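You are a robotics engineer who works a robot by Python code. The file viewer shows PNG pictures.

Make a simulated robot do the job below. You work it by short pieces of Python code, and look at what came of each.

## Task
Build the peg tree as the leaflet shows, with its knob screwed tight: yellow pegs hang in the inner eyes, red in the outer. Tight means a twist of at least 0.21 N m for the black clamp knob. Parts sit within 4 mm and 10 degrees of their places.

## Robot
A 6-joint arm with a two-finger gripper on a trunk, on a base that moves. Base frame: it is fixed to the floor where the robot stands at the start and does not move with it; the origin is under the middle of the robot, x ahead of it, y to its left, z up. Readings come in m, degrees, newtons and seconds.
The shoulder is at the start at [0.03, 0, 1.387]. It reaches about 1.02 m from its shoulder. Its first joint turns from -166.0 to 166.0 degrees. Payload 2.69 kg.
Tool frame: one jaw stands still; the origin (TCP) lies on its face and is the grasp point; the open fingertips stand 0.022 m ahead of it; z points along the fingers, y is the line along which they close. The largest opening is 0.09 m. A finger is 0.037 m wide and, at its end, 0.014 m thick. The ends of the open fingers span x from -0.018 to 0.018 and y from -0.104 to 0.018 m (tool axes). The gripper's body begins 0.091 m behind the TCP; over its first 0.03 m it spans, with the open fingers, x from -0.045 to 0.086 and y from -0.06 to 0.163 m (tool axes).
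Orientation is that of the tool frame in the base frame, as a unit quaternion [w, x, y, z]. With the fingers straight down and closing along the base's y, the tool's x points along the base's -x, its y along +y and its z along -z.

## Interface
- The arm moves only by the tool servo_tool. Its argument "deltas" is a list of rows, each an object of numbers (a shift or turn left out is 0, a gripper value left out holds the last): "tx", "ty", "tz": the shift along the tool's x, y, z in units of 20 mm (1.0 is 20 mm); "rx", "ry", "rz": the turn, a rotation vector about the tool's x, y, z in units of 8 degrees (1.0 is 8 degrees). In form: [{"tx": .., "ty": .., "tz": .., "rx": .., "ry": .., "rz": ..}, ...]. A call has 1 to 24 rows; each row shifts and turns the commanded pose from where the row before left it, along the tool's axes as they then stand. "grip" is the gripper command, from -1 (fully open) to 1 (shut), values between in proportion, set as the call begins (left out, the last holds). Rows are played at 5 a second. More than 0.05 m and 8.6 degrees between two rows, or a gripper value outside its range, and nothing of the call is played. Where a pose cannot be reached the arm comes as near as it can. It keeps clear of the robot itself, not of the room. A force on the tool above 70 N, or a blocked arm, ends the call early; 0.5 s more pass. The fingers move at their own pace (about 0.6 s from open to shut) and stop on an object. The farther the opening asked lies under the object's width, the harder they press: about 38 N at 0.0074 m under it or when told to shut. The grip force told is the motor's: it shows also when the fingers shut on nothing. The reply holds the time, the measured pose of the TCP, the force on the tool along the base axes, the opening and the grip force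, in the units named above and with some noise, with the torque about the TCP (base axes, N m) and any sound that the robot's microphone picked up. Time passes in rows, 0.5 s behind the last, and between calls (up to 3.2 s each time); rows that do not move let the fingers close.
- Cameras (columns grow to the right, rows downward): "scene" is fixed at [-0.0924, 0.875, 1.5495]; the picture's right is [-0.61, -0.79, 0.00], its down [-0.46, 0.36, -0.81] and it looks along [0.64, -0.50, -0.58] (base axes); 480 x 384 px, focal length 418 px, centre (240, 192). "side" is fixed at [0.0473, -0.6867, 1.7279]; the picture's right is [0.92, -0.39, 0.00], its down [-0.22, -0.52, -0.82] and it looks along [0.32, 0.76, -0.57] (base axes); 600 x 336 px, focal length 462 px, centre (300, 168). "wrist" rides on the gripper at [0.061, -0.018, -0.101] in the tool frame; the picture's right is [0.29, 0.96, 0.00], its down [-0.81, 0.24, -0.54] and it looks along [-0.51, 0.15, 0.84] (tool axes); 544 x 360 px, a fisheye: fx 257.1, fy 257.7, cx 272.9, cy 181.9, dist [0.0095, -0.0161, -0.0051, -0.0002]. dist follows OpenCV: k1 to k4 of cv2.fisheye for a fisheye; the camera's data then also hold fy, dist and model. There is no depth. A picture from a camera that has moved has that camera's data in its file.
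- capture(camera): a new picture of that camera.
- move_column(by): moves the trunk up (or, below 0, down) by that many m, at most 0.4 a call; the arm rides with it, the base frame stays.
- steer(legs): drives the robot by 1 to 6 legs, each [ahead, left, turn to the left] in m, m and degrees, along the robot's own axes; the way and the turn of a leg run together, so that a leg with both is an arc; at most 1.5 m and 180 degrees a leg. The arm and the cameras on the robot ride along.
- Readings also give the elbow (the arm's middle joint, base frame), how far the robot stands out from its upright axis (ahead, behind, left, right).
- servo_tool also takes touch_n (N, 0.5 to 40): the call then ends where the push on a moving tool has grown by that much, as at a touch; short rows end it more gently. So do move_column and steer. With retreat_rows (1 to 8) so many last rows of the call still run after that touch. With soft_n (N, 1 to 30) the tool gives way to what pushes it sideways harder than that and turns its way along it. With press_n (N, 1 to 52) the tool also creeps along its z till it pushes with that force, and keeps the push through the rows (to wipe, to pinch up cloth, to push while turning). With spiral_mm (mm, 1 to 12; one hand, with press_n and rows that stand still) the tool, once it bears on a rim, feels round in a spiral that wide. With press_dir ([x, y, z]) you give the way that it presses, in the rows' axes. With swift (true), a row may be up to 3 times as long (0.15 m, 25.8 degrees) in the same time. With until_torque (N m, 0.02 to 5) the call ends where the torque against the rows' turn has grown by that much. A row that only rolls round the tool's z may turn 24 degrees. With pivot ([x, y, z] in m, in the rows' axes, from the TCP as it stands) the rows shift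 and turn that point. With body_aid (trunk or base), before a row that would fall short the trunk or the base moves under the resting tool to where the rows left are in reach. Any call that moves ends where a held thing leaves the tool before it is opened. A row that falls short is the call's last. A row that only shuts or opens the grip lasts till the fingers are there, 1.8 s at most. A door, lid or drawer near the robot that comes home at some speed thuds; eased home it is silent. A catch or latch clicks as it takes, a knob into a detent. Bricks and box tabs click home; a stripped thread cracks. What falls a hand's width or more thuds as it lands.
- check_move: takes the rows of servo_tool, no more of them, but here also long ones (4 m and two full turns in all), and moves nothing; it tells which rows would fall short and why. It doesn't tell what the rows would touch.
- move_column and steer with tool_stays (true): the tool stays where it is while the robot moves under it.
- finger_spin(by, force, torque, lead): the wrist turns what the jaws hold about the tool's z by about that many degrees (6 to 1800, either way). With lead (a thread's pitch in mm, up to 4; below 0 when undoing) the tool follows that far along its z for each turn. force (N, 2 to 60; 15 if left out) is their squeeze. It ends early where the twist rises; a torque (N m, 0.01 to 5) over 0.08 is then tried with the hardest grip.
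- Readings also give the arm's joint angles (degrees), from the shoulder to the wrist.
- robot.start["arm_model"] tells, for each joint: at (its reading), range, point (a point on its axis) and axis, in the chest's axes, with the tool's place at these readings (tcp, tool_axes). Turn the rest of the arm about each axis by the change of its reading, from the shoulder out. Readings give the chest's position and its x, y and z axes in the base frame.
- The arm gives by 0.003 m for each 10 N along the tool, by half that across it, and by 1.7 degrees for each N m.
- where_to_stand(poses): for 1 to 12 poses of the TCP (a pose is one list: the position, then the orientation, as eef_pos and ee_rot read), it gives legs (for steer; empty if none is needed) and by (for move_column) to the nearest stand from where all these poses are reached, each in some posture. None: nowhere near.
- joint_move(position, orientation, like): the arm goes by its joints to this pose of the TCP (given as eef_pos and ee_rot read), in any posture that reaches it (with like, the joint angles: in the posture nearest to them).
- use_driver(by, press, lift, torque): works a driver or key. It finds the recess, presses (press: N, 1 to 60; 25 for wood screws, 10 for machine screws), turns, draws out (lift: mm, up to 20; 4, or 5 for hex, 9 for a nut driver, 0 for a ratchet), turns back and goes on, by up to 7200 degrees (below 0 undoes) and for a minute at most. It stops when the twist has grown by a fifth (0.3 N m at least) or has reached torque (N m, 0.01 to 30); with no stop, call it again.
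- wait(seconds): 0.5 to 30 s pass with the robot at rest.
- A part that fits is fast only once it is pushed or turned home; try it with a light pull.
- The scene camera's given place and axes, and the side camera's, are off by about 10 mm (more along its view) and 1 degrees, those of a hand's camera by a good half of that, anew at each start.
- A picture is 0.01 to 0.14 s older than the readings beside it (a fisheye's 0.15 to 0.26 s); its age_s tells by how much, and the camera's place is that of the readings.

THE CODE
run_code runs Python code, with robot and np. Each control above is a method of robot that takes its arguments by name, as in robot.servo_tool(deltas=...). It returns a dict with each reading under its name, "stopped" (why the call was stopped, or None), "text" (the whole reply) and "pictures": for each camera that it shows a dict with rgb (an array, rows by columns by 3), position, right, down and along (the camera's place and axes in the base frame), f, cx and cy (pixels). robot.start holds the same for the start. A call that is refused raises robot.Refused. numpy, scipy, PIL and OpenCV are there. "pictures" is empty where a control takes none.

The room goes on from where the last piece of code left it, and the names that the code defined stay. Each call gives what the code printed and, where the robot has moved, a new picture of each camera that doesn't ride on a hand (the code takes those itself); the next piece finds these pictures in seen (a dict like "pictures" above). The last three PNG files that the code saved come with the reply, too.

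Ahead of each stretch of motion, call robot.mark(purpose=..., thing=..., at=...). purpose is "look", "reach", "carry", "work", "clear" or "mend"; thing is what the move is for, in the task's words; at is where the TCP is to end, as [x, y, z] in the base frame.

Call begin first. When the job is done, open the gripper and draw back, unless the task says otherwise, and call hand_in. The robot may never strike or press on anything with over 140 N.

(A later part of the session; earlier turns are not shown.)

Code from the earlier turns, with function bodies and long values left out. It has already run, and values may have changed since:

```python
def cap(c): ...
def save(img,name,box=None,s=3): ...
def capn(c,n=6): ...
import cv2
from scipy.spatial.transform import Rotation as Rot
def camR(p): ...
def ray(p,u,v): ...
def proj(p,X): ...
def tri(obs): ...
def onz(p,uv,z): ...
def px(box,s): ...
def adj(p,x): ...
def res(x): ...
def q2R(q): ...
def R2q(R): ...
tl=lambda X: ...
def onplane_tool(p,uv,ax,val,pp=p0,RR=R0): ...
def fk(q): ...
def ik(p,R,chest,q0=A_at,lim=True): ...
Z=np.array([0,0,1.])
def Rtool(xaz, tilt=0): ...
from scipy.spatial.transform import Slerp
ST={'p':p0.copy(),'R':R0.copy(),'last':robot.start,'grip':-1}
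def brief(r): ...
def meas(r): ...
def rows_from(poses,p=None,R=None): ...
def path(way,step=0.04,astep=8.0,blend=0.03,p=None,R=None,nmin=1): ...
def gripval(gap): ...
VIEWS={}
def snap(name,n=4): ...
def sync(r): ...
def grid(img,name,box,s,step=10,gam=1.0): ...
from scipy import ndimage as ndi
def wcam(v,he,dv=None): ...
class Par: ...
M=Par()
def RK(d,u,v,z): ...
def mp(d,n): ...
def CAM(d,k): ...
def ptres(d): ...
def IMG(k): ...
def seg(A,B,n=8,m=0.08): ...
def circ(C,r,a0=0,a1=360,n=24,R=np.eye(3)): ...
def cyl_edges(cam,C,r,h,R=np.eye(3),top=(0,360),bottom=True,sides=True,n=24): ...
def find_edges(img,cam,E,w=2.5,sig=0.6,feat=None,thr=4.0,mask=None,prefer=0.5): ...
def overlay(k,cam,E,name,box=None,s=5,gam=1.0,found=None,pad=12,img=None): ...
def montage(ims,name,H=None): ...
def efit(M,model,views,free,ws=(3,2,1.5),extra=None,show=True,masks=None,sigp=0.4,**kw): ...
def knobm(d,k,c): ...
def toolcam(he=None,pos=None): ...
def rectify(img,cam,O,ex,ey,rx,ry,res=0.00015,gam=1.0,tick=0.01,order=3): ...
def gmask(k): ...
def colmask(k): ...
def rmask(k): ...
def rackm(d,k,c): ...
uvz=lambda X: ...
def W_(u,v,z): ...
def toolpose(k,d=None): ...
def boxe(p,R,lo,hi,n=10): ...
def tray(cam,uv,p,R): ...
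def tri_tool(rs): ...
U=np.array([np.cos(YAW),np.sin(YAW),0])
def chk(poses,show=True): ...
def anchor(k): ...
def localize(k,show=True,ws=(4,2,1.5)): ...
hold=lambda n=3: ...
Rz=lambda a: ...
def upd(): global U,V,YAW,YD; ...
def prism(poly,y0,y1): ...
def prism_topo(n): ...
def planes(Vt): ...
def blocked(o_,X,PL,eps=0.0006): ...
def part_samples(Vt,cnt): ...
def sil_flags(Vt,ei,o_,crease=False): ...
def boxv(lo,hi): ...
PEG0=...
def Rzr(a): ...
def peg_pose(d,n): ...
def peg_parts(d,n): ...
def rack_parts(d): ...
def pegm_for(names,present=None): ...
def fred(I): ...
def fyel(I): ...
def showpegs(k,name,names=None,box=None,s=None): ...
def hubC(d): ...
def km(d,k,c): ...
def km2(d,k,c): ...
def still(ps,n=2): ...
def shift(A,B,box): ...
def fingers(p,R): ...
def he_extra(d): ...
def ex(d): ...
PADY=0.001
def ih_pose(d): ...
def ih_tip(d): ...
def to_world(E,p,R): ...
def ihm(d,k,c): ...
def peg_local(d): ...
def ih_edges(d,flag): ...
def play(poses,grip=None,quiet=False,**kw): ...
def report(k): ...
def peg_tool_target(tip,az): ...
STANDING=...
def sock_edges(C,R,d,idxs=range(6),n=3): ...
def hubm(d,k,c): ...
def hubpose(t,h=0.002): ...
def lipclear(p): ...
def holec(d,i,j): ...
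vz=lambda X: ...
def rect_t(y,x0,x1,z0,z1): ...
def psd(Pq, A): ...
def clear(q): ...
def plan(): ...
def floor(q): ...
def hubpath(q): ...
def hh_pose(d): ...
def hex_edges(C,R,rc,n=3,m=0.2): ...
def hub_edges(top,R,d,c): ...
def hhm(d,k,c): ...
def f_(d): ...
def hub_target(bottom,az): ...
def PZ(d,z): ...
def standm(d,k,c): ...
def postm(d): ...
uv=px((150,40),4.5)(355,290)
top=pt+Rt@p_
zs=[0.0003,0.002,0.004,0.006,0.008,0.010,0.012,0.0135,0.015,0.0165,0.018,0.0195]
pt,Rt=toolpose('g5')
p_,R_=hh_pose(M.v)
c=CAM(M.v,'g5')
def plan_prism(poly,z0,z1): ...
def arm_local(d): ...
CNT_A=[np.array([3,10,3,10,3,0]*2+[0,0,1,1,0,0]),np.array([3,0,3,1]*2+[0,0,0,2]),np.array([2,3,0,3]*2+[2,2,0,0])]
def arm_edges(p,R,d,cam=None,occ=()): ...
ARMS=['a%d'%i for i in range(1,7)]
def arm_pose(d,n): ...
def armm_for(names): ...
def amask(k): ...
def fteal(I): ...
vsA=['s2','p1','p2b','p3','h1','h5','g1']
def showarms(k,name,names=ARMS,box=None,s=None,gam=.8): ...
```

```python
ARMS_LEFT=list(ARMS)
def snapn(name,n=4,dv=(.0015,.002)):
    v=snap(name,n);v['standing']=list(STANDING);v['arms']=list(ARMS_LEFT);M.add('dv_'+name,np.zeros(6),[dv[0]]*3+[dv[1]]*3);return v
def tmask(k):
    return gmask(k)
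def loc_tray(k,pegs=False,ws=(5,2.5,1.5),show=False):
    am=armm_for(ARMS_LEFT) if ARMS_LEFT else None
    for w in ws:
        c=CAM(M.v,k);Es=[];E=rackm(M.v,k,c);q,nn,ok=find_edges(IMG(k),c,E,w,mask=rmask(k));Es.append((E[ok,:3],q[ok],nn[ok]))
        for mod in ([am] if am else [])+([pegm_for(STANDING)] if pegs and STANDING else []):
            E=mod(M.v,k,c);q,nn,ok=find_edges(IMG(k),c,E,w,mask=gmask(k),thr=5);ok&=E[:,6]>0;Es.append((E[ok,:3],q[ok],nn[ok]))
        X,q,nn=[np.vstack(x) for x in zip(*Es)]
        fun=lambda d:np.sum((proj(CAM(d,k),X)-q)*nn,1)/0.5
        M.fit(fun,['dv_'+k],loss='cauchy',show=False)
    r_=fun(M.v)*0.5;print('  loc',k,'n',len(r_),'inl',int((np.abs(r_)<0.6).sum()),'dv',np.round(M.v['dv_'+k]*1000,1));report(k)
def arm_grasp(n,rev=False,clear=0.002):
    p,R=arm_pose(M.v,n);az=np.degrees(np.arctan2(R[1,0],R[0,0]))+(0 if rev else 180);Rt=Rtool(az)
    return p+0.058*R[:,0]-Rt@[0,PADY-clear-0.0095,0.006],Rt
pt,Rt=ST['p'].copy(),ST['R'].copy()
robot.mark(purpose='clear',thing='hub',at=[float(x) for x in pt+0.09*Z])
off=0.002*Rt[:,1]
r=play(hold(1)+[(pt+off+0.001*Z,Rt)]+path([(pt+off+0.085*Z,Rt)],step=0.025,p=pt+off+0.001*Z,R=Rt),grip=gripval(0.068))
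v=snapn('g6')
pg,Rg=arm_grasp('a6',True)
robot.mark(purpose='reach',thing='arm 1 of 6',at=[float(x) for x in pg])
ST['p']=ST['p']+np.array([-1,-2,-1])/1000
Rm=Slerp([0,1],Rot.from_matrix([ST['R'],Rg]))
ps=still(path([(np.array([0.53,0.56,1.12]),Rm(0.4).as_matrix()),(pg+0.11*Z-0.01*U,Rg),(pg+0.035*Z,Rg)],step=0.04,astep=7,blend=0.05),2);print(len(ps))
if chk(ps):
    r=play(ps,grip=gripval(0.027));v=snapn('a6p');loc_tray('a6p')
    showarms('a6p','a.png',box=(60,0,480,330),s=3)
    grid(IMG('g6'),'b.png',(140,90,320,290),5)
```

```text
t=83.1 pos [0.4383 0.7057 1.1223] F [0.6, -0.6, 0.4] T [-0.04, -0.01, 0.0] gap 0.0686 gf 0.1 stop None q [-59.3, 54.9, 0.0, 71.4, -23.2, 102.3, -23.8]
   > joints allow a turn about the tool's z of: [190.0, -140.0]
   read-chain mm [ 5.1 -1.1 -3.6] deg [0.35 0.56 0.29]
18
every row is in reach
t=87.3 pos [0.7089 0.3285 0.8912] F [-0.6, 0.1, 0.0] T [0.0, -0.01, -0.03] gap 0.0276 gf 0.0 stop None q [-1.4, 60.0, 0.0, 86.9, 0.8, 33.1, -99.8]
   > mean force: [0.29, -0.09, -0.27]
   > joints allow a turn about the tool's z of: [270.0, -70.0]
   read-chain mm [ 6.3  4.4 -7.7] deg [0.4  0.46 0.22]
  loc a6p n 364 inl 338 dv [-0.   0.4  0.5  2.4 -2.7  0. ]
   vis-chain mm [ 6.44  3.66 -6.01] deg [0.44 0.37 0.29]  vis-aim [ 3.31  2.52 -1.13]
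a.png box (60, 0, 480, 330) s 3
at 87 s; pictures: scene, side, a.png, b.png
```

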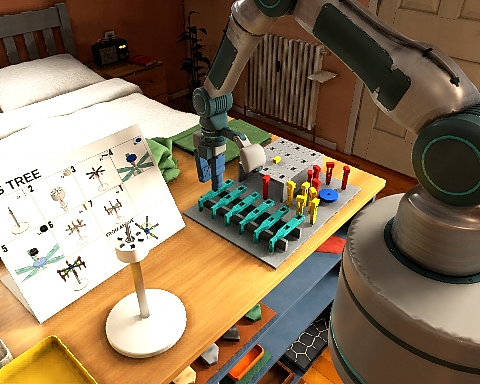

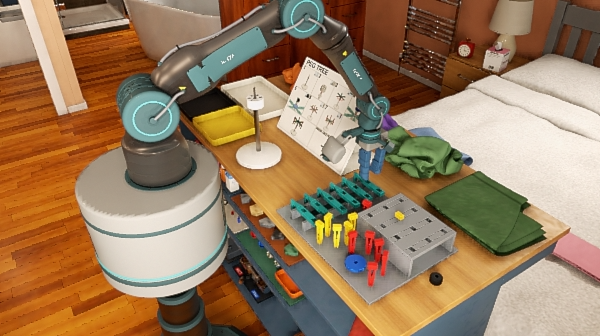

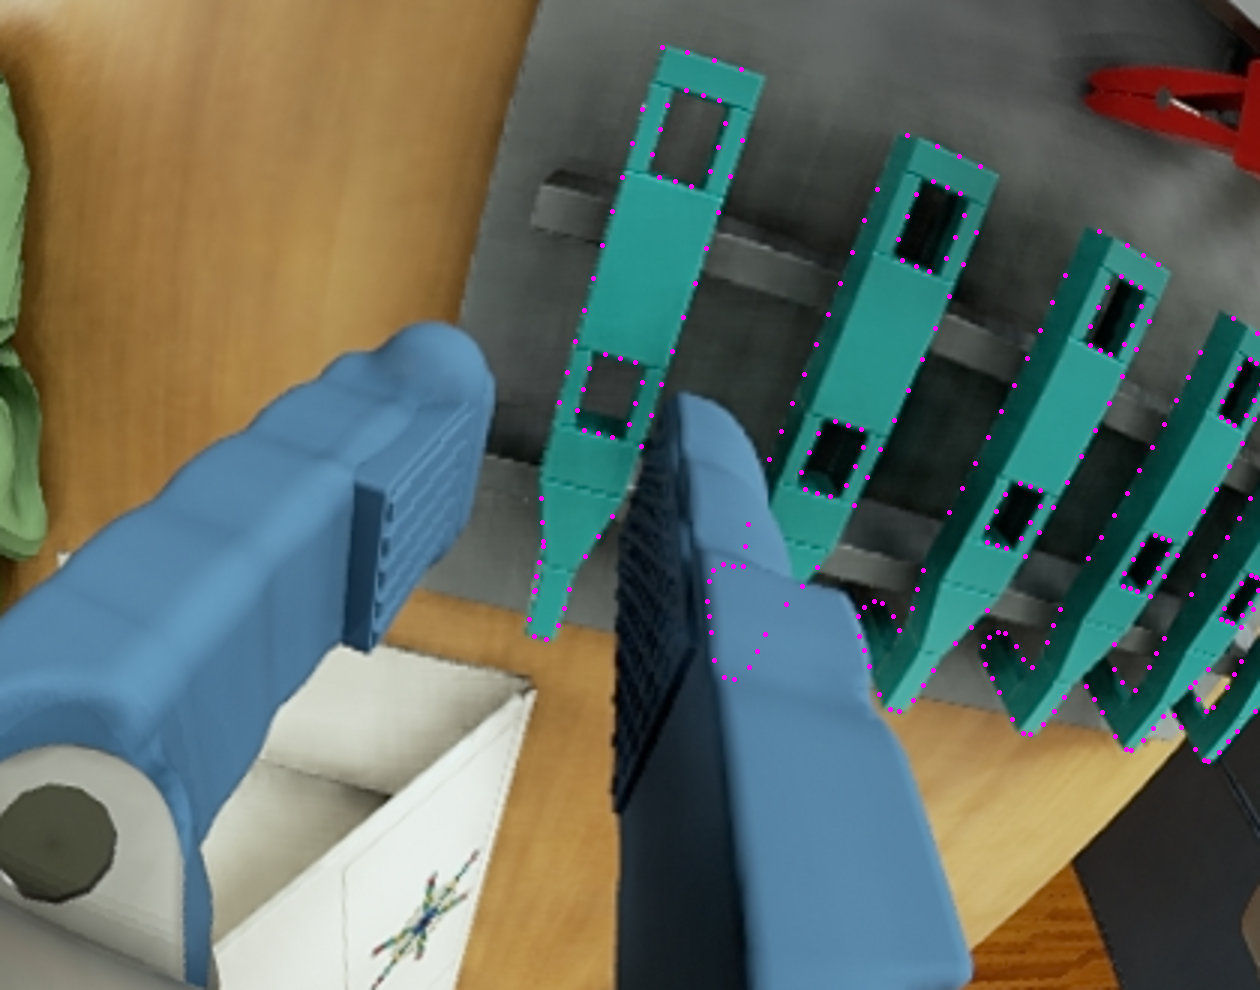

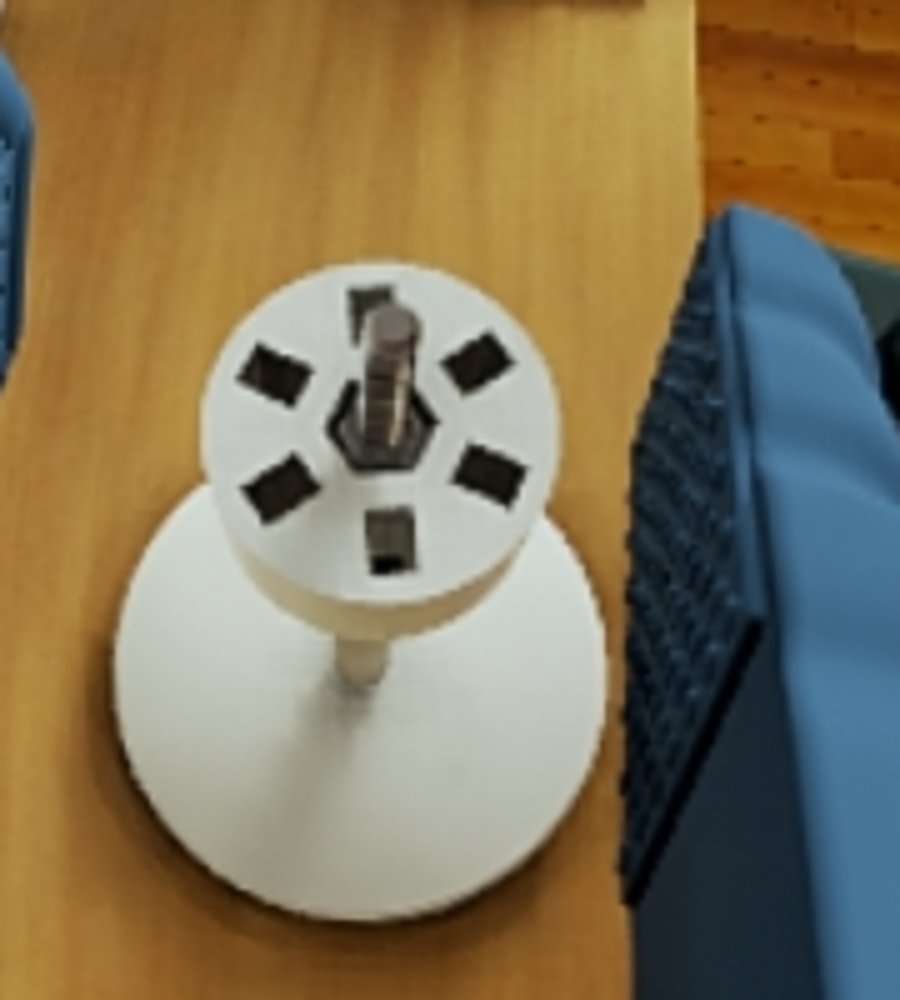

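```python
def ia_pose(d): return d['ia'][:3],IA0@Rot.from_rotvec(d['ia'][3:]).as_matrix()
def iam(d,k,c):
    pt,Rt=toolpose(k);p,R=ia_pose(d);return arm_edges(pt+Rt@p,Rt@R,d,c if d is M.v else None)
def grasp_arm(n,rev,k):
    global IA0
    anchor(k);pg,Rg=arm_grasp(n,rev);p_=ST['p'].copy()
    ps=path([(np.r_[pg[:2],p_[2]-0.012],Rg),(pg,Rg)],step=0.011,blend=0.004)
    r=play(still(ps,1),touch_n=6)
    if r['stopped']: return False
    r=play(hold(2),grip=gripval(0.011))
    ARMS_LEFT.remove(n);v=snapn(n+'g');loc_tray(n+'g')
    pt,Rt=toolpose(n+'g');p,R=arm_pose(M.v,n);IA0=np.diag([1.,-1,-1]) if rev else np.diag([-1.,1,-1])
    pin=Rt.T@(p-pt);print('before closing',pin,np.degrees(Rot.from_matrix(IA0.T@Rt.T@R).as_rotvec()))
    M.add('ia',[pin[0],PADY-0.009,pin[2],0,0,0],[.001,.001,.0006,.02,.008,.02])
    F=efit(M,iam,[n+'g'],['ia'],ws=(3,2,1.5),masks=gmask,thr=5);print(np.degrees(M.v['ia'][3:]))
    return r['finger_gap']>0.015
def showia(k,name,box,s,extra=None):
    c=CAM(M.v,k);E=iam(M.v,k,c);E=E[E[:,6]>0,:6]
    return overlay(k,c,E if extra is None else np.vstack([E,extra]),name,box=box,s=s,gam=.8)
ok=grasp_arm('a6',True,'a6p');print(ok)
showia('a6g','a.png',(170,0,380,280),4)
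```

```text
t=89.1 pos [0.7053 0.3236 0.8578] F [-0.7, 0.4, 0.1] T [-0.01, 0.01, 0.0] gap 0.0276 gf 0.0 stop None q [-1.4, 63.4, 0.0, 86.2, -0.6, 30.3, -98.7]
   > joints allow a turn about the tool's z of: [270.0, -70.0]
   read-chain mm [ 5.8  2.3 -7.3] deg [0.01 0.58 0.14]
t=90.1 pos [0.7044 0.3236 0.8582] F [-0.1, -1.5, 1.6] T [0.03, 0.02, 0.03] gap 0.0178 gf 28.0 stop None q [-1.4, 63.4, 0.0, 86.2, -0.6, 30.4, -98.7]
   > mean force: [0.09, -0.17, 0.72]
   > joints allow a turn about the tool's z of: [270.0, -70.0]
   read-chain mm [ 4.9  2.3 -6.9] deg [-0.    0.74  0.14]
  loc a6g n 257 inl 240 dv [ 0.2 -0.4 -1.   2.1 -2.2  0.2]
   vis-chain mm [ 4.57  3.18 -6.19] deg [0.39 0.53 0.18]  vis-aim [-1.67 -0.72 -0.17]
before closing [-0.0584 -0.0122  0.0058] [0.1602 0.0228 0.1154]
rms 1.2161248633362909
   ia [-0.0587 -0.0084  0.0059  0.026  -0.0048  0.0008] +- [0.0001 0.0001 0.0002 0.0068 0.0038 0.001 ]
  used {'a6g': (49, 120)}
[ 1.49   -0.2738  0.0441]
True
a.png box (170, 0, 380, 280) s 4
at 90 s; pictures: scene, side, a.png
```

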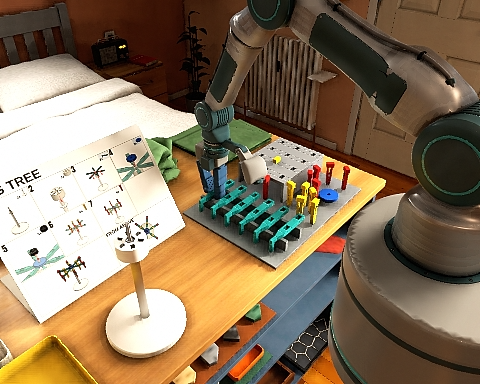

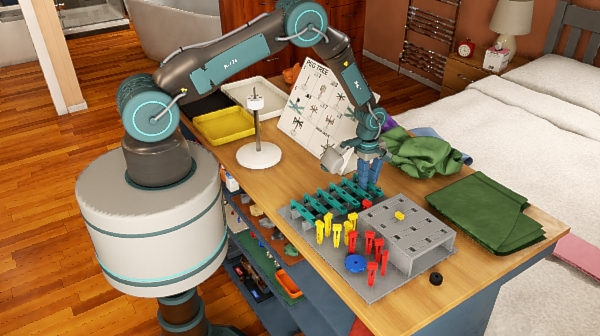

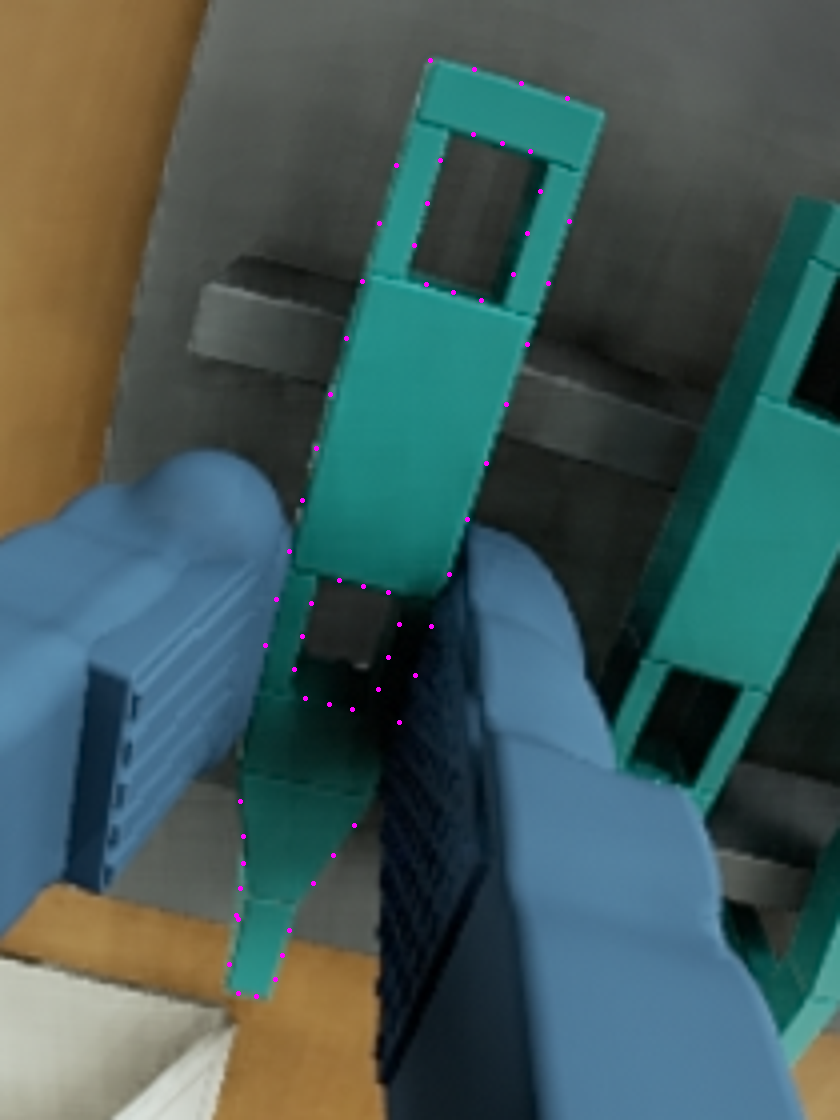

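```python
_arm_edges=arm_edges
def arm_edges(p,R,d,cam=None,occ=()):
    E=_arm_edges(p,R,d,cam,occ);l,w=d['eye'][2:];t=d['aw'][2];out=[E]
    for x0 in d['eye'][:2]:
        q=[p+R@[x0+a*l/2,b*w/2,-t] for a,b in((-1,-1),(1,-1),(1,1),(-1,1))]
        e=np.vstack([seg(q[j],q[(j+1)%4],4,0.15) for j in range(4)])
        if cam is not None:
            o_=(cam['position']-p)@R;X=(e[:,:3]-p)@R;T_=X+(o_-X)*(t/(o_[2]+t));m=0.0007
            e=np.c_[e,(np.abs(T_[:,0]-x0)<l/2-m)&(np.abs(T_[:,1])<w/2-m)&~blocked(cam['position'],e[:,:3],list(occ))]
        out.append(e)
    return np.vstack(out)
M.add('hubz',1.039)
M.v['post']=np.array([0.4672,0.6822])
def hubtree(d,k,c): return hub_edges(PZ(d,d['hubz']),Rzr(d['pyaw']),d,c)
M.pri['dv_g6']=(np.zeros(6),np.array([.003]*3+[.0015]*3))
F=efit(M,hubtree,['g5','g6'],['pyaw','dv_g5','dv_g6'],ws=(8,4,2,1.5),masks=gmask,thr=6);print(np.degrees(M.v['pyaw']))
def socket_pose(i): R=Rzr(M.v['pyaw']+i*np.pi/3);return PZ(M.v,M.v['hubz'])+R[:,0]*M.v['sock'][0],R
def arm_target(i,h):
    """tool pose that has the tenon's end h over the mouth of socket i"""
    s,Rs=socket_pose(i);p,R=ia_pose(M.v);Rt=Rs@R.T
    return s+(h+M.v['ten'][1])*Z-Rt@p,Rt
def carry_arm(i,k):
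    anchor(k);p1,R1=arm_target(i,0.007);p0_=ST['p'].copy();R0_=ST['R'].copy()
    robot.mark(purpose='carry',thing='arm into the hub',at=[float(x) for x in arm_target(i,-0.026)[0]])
    a0=np.degrees(np.arctan2(R0_[1,0],R0_[0,0]))%360;a1=np.degrees(np.arctan2(R1[1,0],R1[0,0]))%360
    az=lambda f:Rtool(a0+f*(a1-a0))
    mid=(p0_+p1)/2;mid[2]=1.11
    ps=path([(p0_+0.07*Z,R0_),(mid,az(0.5)),(p1+0.06*Z,R1),(p1,R1)],step=0.04,astep=8.3,blend=0.04)
    ps=still(ps,2);print(len(ps),a0,a1)
    if not chk(ps,False): return None
    return play(ps)
r=carry_arm(2,'a6g')
v=snapn('a6t',6);showia('a6t','a.png',(150,0,380,330),3.5,hubtree(M.v,'a6t',CAM(M.v,'a6t')))
```

```text
rms 0.6229117558938435
   pyaw 1.86858 +- 0.0021
   dv_g5 [-0.0014  0.0003 -0.002   0.0023  0.0009 -0.0002] +- [0.0002 0.0002 0.0002 0.0013 0.0013 0.0014]
   dv_g6 [-0.0007  0.0001 -0.0018  0.0013  0.0001 -0.0001] +- [0.0003 0.0003 0.0003 0.0014 0.0014 0.0014]
  used {'g5': (133, 144), 'g6': (138, 144)}
107.06200662884503
19 280.74334588994964 227.014326963988
t=94.6 pos [0.4059 0.6284 1.0866] F [-0.1, 0.2, 0.5] T [0.05, -0.02, 0.0] gap 0.0178 gf 28.5 stop None q [-45.1, 23.6, 0.0, 122.0, 2.4, 34.0, -3.7]
   > mean force: [0.11, 0.14, -0.73]
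   > joints allow a turn about the tool's z of: [170.0, -170.0]
   read-chain mm [ 3.8 -1.4 -4.6] deg [0.3  0.49 0.19]
a.png box (150, 0, 380, 330) s 3.5
at 95 s; pictures: scene, side, a.png
```

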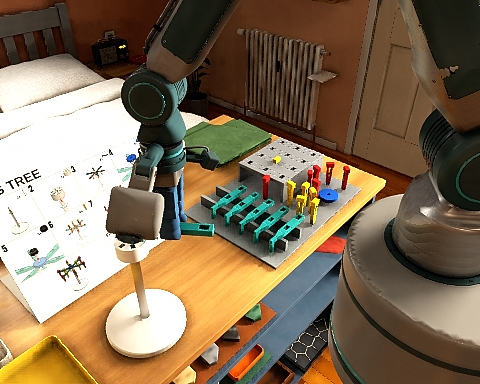

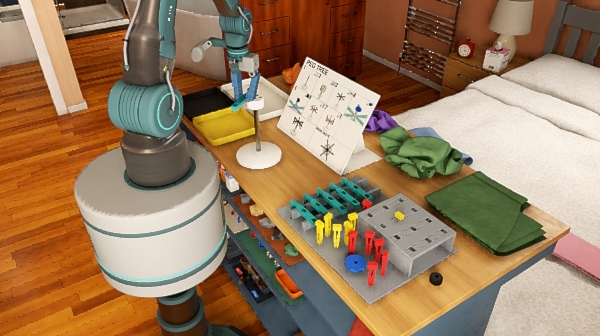

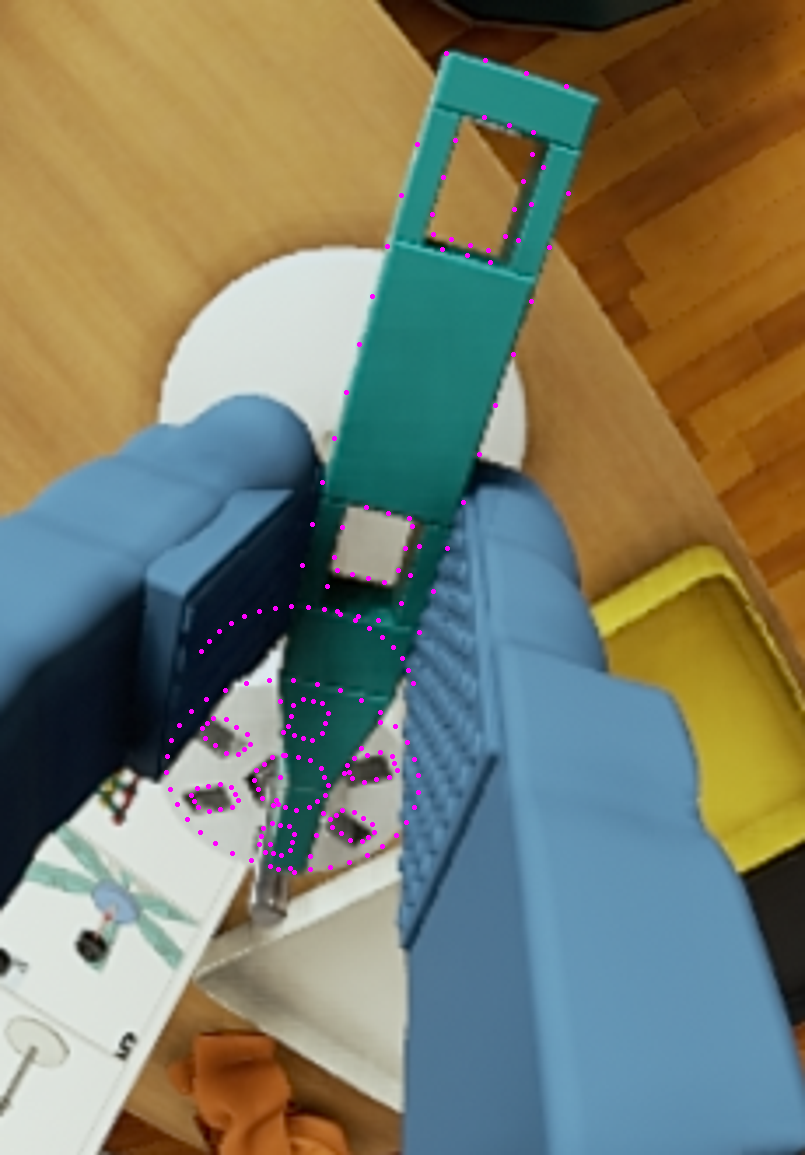

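```python
M.add('stud',[0.0038,1.0785],[.0005,.003]);M.add('footc',[0,0],[.002,.002])
def stud_edges(d,c,z0=None):
    z0=d['hubz']+0.004 if z0 is None else z0
    return cyl_edges(c,PZ(d,z0),d['stud'][0],d['stud'][1]-0.001-z0,top=(100,260),bottom=False,n=8)
def treem(d,k,c):
    top=PZ(d,d['hubz']);R=Rzr(d['pyaw'])
    E=np.vstack([circ(top,d['hd'][0],n=40),sock_edges(top,R,d),hex_edges(top,R,d['hex'],2,0.3),stud_edges(d,c),circ(np.r_[d['post']+d['footc'],d['foot'][1]],d['foot'][0],n=60)])
    if d is M.v:
        o_=c['position'];ring=lambda r,n=12:[(r*np.cos(a),r*np.sin(a)) for a in np.arange(n)*2*np.pi/n]
        occ=[planes(plan_prism(ring(0.0045),0.003,0.038)+top)];f=np.ones(len(E),bool);ns=len(stud_edges(d,c));n0=len(E)-60-ns
        f[:n0]=~blocked(o_,E[:n0,:3],occ)
        f[-60:]=~blocked(o_,E[-60:,:3],[planes(plan_prism(ring(0.033),-0.032,0.001)+top),planes(plan_prism(ring(0.012),-0.22,0)+top)]+occ)
        f[:40]&=((E[:40,:3]-top)@(o_-top)<0.2*np.linalg.norm((o_-top)[:2])*d['hd'][0])|(np.linalg.norm((o_-top)[:2])<0.03)
        E=np.c_[E,f]
    return E
def notteal(k):
    I=cv2.GaussianBlur(np.asarray(IMG(k),np.float32),(0,0),0.6)
    t=(I[...,1]>1.35*I[...,0]+4)|(I[...,2]>1.35*I[...,0]+4)
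    return gmask(k)&~ndi.binary_dilation(t,iterations=3)
M.pri['dv_a6t']=(np.zeros(6),np.array([.0015]*3+[.0015]*3))
for k in ('g5','g6'): M.pri['dv_'+k]=(np.zeros(6),np.array([.0015]*3+[.0015]*3))
M.pri['foot']=(np.array([0.0824,0.817]),np.array([.003,.003]))
F=efit(M,treem,['a6t'],['dv_a6t'],ws=(4,2),masks=notteal,thr=5,show=False)
F=efit(M,treem,['g5','g6','a6t'],['dv_g5','dv_g6','dv_a6t','stud','foot','footc'],ws=(2,1.5),masks=notteal,thr=5)
M.pri['ia']=(np.r_[M.v['ia'][:3],0.015,0,0],np.array([.001,.001,.0005,.02,.006,.02]))
F=efit(M,iam,['a6g','a6t'],['ia'],ws=(2,1.5),masks=gmask,thr=5);print(np.degrees(M.v['ia'][3:]))
def tenon_err(k,i):
    pt,Rt=toolpose(k);p,R=ia_pose(M.v);s,Rs=socket_pose(i)
    e=Rs.T@(pt+Rt@(p+R@[0,0,-M.v['ten'][1]])-s);a=np.degrees(Rot.from_matrix(Rs.T@Rt@R).as_rotvec())
    print('  tenon end - socket (radial, side, up) mm',np.round(e*1000,2),'deg',np.round(a,2));return e,a
tenon_err('a6t',2);report('a6t')
c=CAM(M.v,'a6t');E=treem(M.v,'a6t',c);showia('a6t','a.png',(185,160,285,275),9,E[E[:,6]>0,:6]);showia('a6t','b.png',(240,5,330,100),10)
```

```text
rms 0.6394782988194389
   dv_g5 [-0.0012  0.0003 -0.0025  0.0001  0.0023 -0.0003] +- [0.0001 0.0002 0.0002 0.0011 0.0009 0.0012]
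   dv_g6 [-0.0006 -0.0001 -0.0019  0.0015  0.0005 -0.0001] +- [0.0002 0.0003 0.0003 0.0011 0.0009 0.0014]
   dv_a6t [-0.001   0.0012 -0.002  -0.0001 -0.0014  0.0004] +- [0.0004 0.0004 0.0004 0.0013 0.0011 0.0014]
   stud [0.0037 1.078 ] +- [0.0001 0.0001]
   foot [0.0832 0.8115] +- [0.0002 0.0011]
   footc [ 0.0002 -0.0006] +- [0.0002 0.0003]
  used {'g5': (138, 200), 'g6': (158, 200), 'a6t': (88, 200)}
rms 1.2671520103732363
   ia [-0.0588 -0.0085  0.0058  0.0269 -0.0072  0.0006] +- [0.     0.0001 0.0001 0.0043 0.0026 0.0007]
  used {'a6g': (60, 152), 'a6t': (68, 152)}
[ 1.5391 -0.4129  0.0346]
  tenon end - socket (radial, side, up) mm [ 1.51 -0.85  1.86] deg [ 0.28 -0.1   0.07]
   vis-chain mm [ 3.84  0.28 -6.67] deg [0.26 0.32 0.25]  vis-aim [-1.89 -0.45 -5.29]
a.png box (185, 160, 285, 275) s 9
b.png box (240, 5, 330, 100) s 10
at 95 s; pictures: a.png, b.png
```

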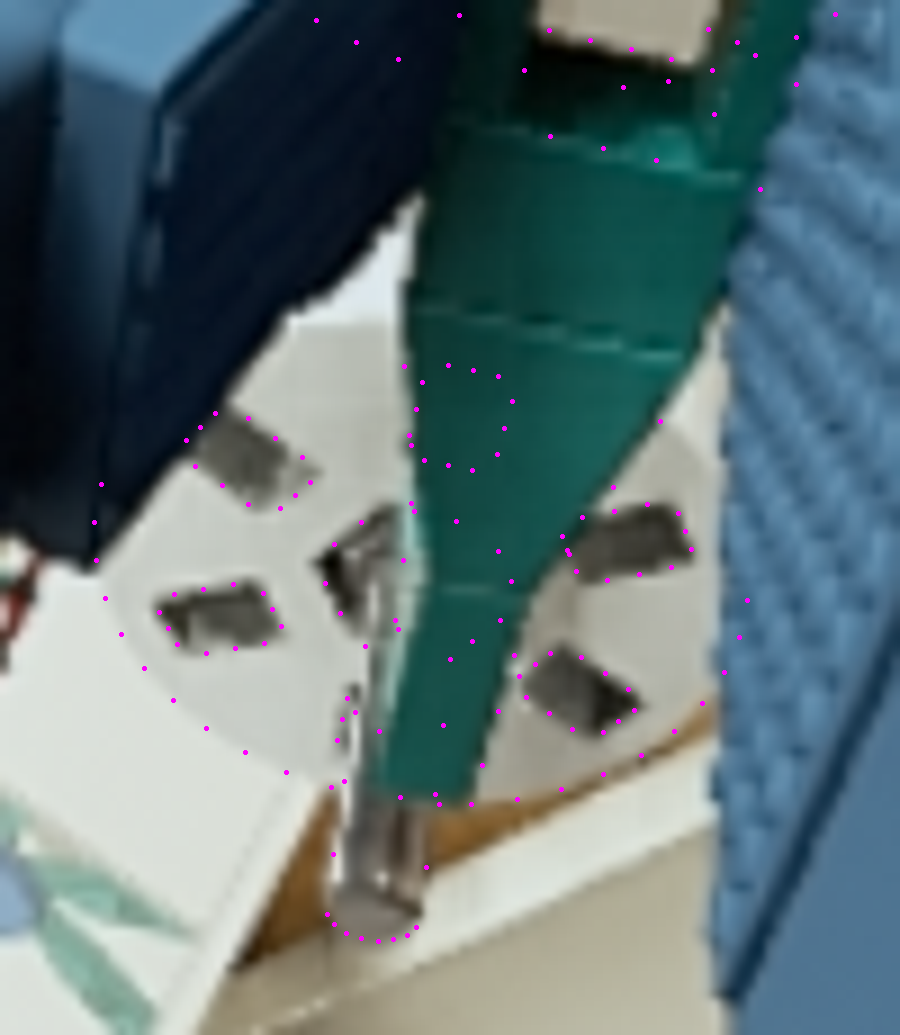

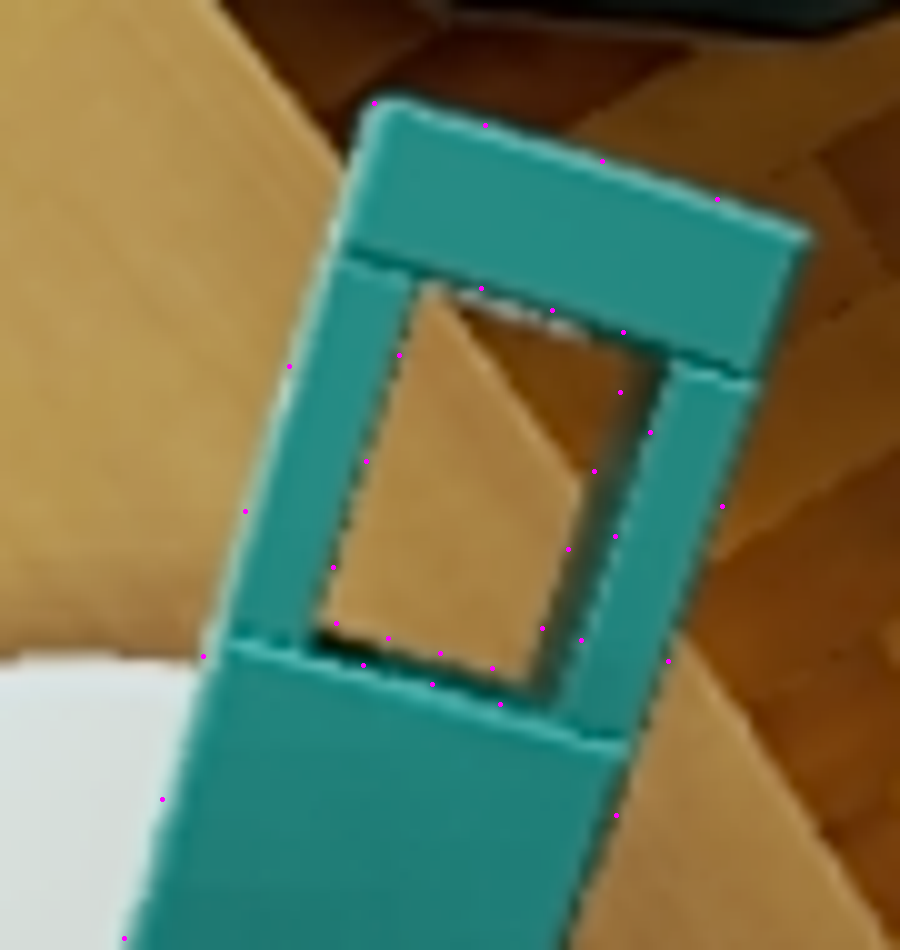

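```python
for k_ in ('g5','g6','a6t'): M.v['dv_'+k_]=M.v['dv_'+k_]+[0,0,0.002,0,0,0]
M.v['hubz']=M.v['hubz']+0.002;M.v['stud']=M.v['stud']+[0,0.002];M.v['foot']=M.v['foot']+[0,0.002]
def loc_tree(k,ws=(4,2,1.5),extra_model=None):
    for w in ws:
        c=CAM(M.v,k);E=treem(M.v,k,c);q,nn,ok=find_edges(IMG(k),c,E,w,mask=notteal(k),thr=5);ok&=E[:,6]>0;X,q,nn=E[ok,:3],q[ok],nn[ok]
        wt=np.where(X[:,2]<0.9,0.5,1.0)
        fun=lambda d:np.sum((proj(CAM(d,k),X)-q)*nn,1)/0.4*wt
        M.fit(fun,['dv_'+k],loss='cauchy',show=False)
    r_=fun(M.v)*0.4/wt;print('  loc',k,'n',len(r_),'inl',int((np.abs(r_)<0.6).sum()),'dv',np.round(M.v['dv_'+k]*1000,1));report(k)
def insert_arm(i,k,touch=3,bias=(0,0)):
    e,a=tenon_err(k,i);anchor(k);s,Rs=socket_pose(i);pt,Rt=ST['p'].copy(),ST['R'].copy()
    base=pt-Rs@[e[0]-bias[0],e[1]-bias[1],e[2]]
    h0=e[2];hs=[max(h0-0.001,min(h0+0.0005,0.002))] if h0>-0.001 else []
    h=hs[-1] if hs else h0
    while h>-0.0275:
        h-=0.003 if h>0.004 else 0.0012 if h>-0.003 else 0.003 if h>-0.022 else 0.0015;hs.append(h)
    return play([(base+h*Z,Rt) for h in hs],touch_n=touch)
r=insert_arm(2,'a6t')
v=snapn('a6u',6,(.0015,.0015));loc_tree('a6u');F=efit(M,iam,['a6u'],['ia'],ws=(2,1.5),masks=gmask,thr=5);tenon_err('a6u',2)
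c=CAM(M.v,'a6u');E=treem(M.v,'a6u',c);showia('a6u','a.png',(175,160,285,295),8,E[E[:,6]>0,:6])
```

```text
tenon end - socket (radial, side, up) mm [ 1.51 -0.85  1.86] deg [ 0.28 -0.1   0.07]
t=98.0 pos [0.4092 0.6296 1.0599] F [-0.7, 0.2, 0.8] T [-0.01, 0.08, 0.03] gap 0.0178 gf 28.2 stop None q [-45.0, 27.1, 0.0, 122.2, 2.6, 30.5, -4.1]
   > joints allow a turn about the tool's z of: [170.0, -170.0]
   read-chain mm [ 5.3 -0.6 -1.5] deg [0.25 0.59 0.19]
  loc a6u n 104 inl 86 dv [-1.8  0.1  1.4  0.8 -0.8  0.7]
   vis-chain mm [ 3.61  0.88 -1.4 ] deg [0.21 0.31 0.2 ]  vis-aim [-0.05  0.45  3.27]
rms 1.2887411694820783
   ia [-0.059  -0.0083  0.006   0.0232 -0.0031  0.0019] +- [0.0001 0.0001 0.0002 0.0055 0.0035 0.0011]
  used {'a6u': (69, 152)}
  tenon end - socket (radial, side, up) mm [ -0.62  -0.59 -24.91] deg [0.12 0.11 0.09]
a.png box (175, 160, 285, 295) s 8
at 98 s; pictures: scene, side, a.png
```

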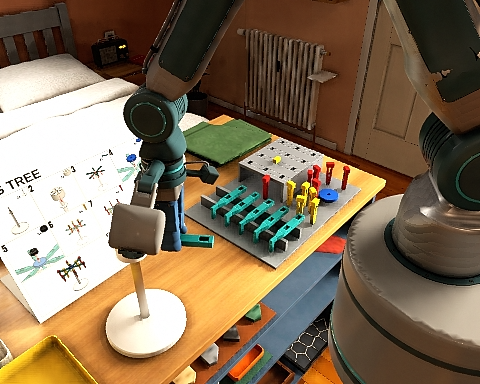

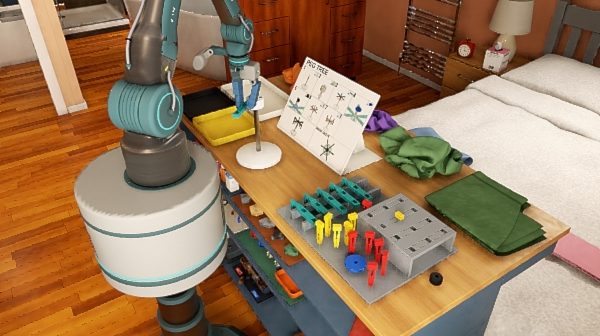

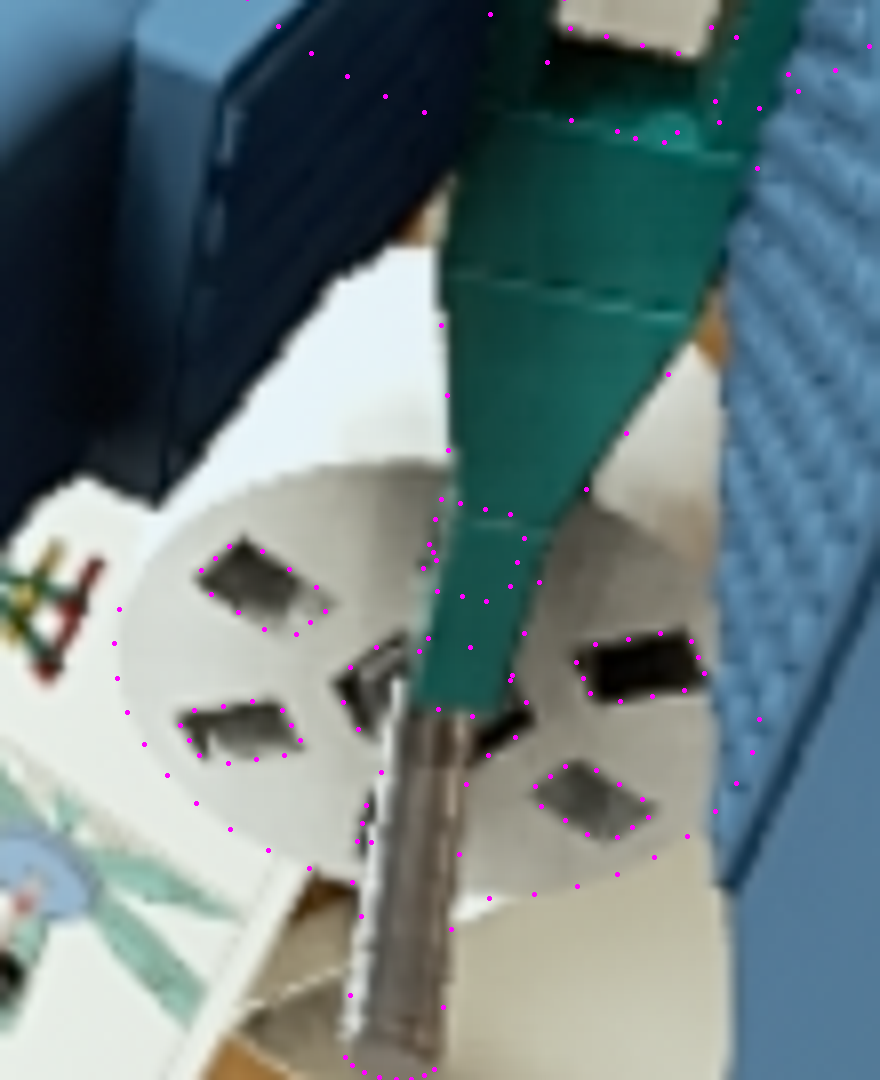

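```python
def path(way,step=0.04,astep=8.0,blend=0.03,p=None,R=None,nmin=1,tail=(0.5,),head=(0.5,)):
    p=ST['p'] if p is None else p;R=ST['R'] if R is None else R
    Ps=[np.array(p,float)]+[np.array(w[0],float) for w in way];Rs=[R]+[w[1] for w in way]
    L=[max(np.linalg.norm(Ps[i+1]-Ps[i])/step,np.degrees(Rot.from_matrix(Rs[i].T@Rs[i+1]).magnitude())/astep,1e-6) for i in range(len(way))]
    s=np.r_[0,np.cumsum(L)];sl=Slerp(s,Rot.from_matrix(np.array(Rs)));Ps=np.array(Ps)
    lin=lambda t:np.array([np.interp(t,s,Ps[:,k]) for k in range(3)])
    def pos(t):
        for i in range(1,len(way)):
            l0=np.linalg.norm(Ps[i]-Ps[i-1]);l1=np.linalg.norm(Ps[i+1]-Ps[i])
            if min(l0,l1)<1e-6: continue
            b0=min(blend/l0,0.45)*L[i-1];b1=min(blend/l1,0.45)*L[i]
            if s[i]-b0<t<s[i]+b1:
                a=lin(s[i]-b0);c=lin(s[i]+b1);u=(t-s[i]+b0)/(b0+b1)
                return (1-u)**2*a+2*u*(1-u)*Ps[i]+u*u*c
        return lin(t)
    T=s[-1]
    if T<1.5 and len(tail)<2: w=np.ones(max(nmin,int(np.ceil(T-1e-6))))
    else: w=np.r_[head,np.ones(max(int(np.ceil(T-sum(head)-sum(tail))),0)),tail]
    ts=np.minimum(np.cumsum(w)/w.sum()*T,T)
    return [(pos(t),sl(t).as_matrix()) for t in ts]
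SOFT=(0.6,0.3,0.1)
def xaz(R): return np.degrees(np.arctan2(R[1,0],R[0,0]))
def j7az(p,R):
    """tool azimuth, unwrapped about the wrist's middle at that place"""
    c=np.array(ST['last']['chest position']);mid=np.degrees(np.arctan2(p[1]-c[1],p[0]-c[0]-0.026))+180
    return mid+(xaz(R)-mid+180)%360-180
def travel(p0_,R0_,p1,R1,up0,up1,zmid,tail=SOFT,blend=0.04):
    """rise by up0, cross at height zmid while turning, come down by up1"""
    a0,a1=j7az(p0_,R0_),j7az(p1,R1);A=p0_+up0*Z;B=p1+up1*Z
    m1=A+(B-A)*0.35;m2=A+(B-A)*0.7
    hi=zmid if zmid is not None else max(A[2],B[2])
    if A[2]<B[2]: m1[2]=A[2]+(hi-A[2])*0.65;m2[2]=hi
    else: m1[2]=hi;m2[2]=B[2]+(hi-B[2])*0.6
    return path([(A,R0_),(m1,Rtool(a0+0.35*(a1-a0))),(m2,Rtool(a0+0.7*(a1-a0))),(B,R1),(p1,R1)],step=0.042,astep=8.3,blend=blend,p=p0_,R=R0_,tail=tail)
def seat_arm(k,i):
    e,a=tenon_err(k,i);anchor(k);pt,Rt=ST['p'].copy(),ST['R'].copy();d=max(e[2]+0.026,0)+0.003
    return play([(pt-z*Z,Rt) for z in np.arange(0.001,d+0.0009,0.001)],touch_n=3)
def release_to(p1,R1,gap,thing,up0=0.06,up1=0.05,zmid=1.125,off=0.0015,at=None):
    pt,Rt=ST['p'].copy(),ST['R'].copy();o_=pt+off*Rt[:,1]+0.0005*Z
    robot.mark(purpose='clear',thing=thing[0],at=[float(x) for x in pt+up0*Z])
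    ps1=hold(1)+[(o_,Rt),(o_+0.008*Z,Rt)];ps2=still(travel(o_+0.008*Z,Rt,p1,R1,up0-0.008,up1,zmid),1)
    if not chk(ps1+ps2,False): return None
    n1=3+int(np.ceil((up0-0.008)/0.042));ps=ps1+ps2
    if len(ps)<=24:
        robot.mark(purpose='reach',thing=thing[1],at=[float(x) for x in (p1 if at is None else at)]);return play(ps,grip=gripval(gap))
    play(ps[:n1],grip=gripval(gap),quiet=True)
    robot.mark(purpose='reach',thing=thing[1],at=[float(x) for x in (p1 if at is None else at)]);return play(ps[n1:])
r=seat_arm('a6u',2)
pg,Rg=arm_grasp('a5')
r=release_to(pg+0.035*Z,Rg,0.027,('arm in the hub','arm 2 of 6'),at=pg)
v=snapn('a5p');loc_tray('a5p');showarms('a5p','a.png',ARMS_LEFT,box=(60,0,480,330),s=3)
```

```text
tenon end - socket (radial, side, up) mm [ -0.62  -0.59 -24.91] deg [0.12 0.11 0.09]
t=99.0 pos [0.4093 0.6295 1.0598] F [-1.8, -1.1, 1.7] T [0.0, 0.02, 0.0] gap 0.0178 gf 27.8 stop stopped in row 3: the force on the tool changed by as much as was asked; the commanded pose now lies on the row's line, as far along as the tool got q [-45.0, 27.1, 0.0, 122.1, 2.7, 30.5, -4.3]
   > joints allow a turn about the tool's z of: [170.0, -160.0]
   > stopped in row 3: the force on the tool changed by as much as was asked; the commanded pose now lies on the row's line, as far along as the tool got
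   read-chain mm [ 5.3 -0.6 -1.5] deg [0.25 0.59 0.19]
t=105.4 pos [0.6769 0.3171 0.893 ] F [0.7, 0.7, 0.5] T [-0.01, -0.02, -0.01] gap 0.0273 gf 0.0 stop None q [-0.9, 57.3, 0.0, 94.1, -0.5, 28.9, 80.5]
   > joints allow a turn about the tool's z of: [90.0, -250.0]
   read-chain mm [ 3.7 -0.3 -5.1] deg [0.   0.78 0.48]
  loc a5p n 313 inl 277 dv [-0.3 -0.3  0.6  5.1 -0.9 -0.4]
   vis-chain mm [ 2.44  0.72 -4.43] deg [0.1  0.86 0.49]  vis-aim [-1.39 -1.72 -0.42]
a.png box (60, 0, 480, 330) s 3
at 105 s; pictures: scene, side, a.png
```

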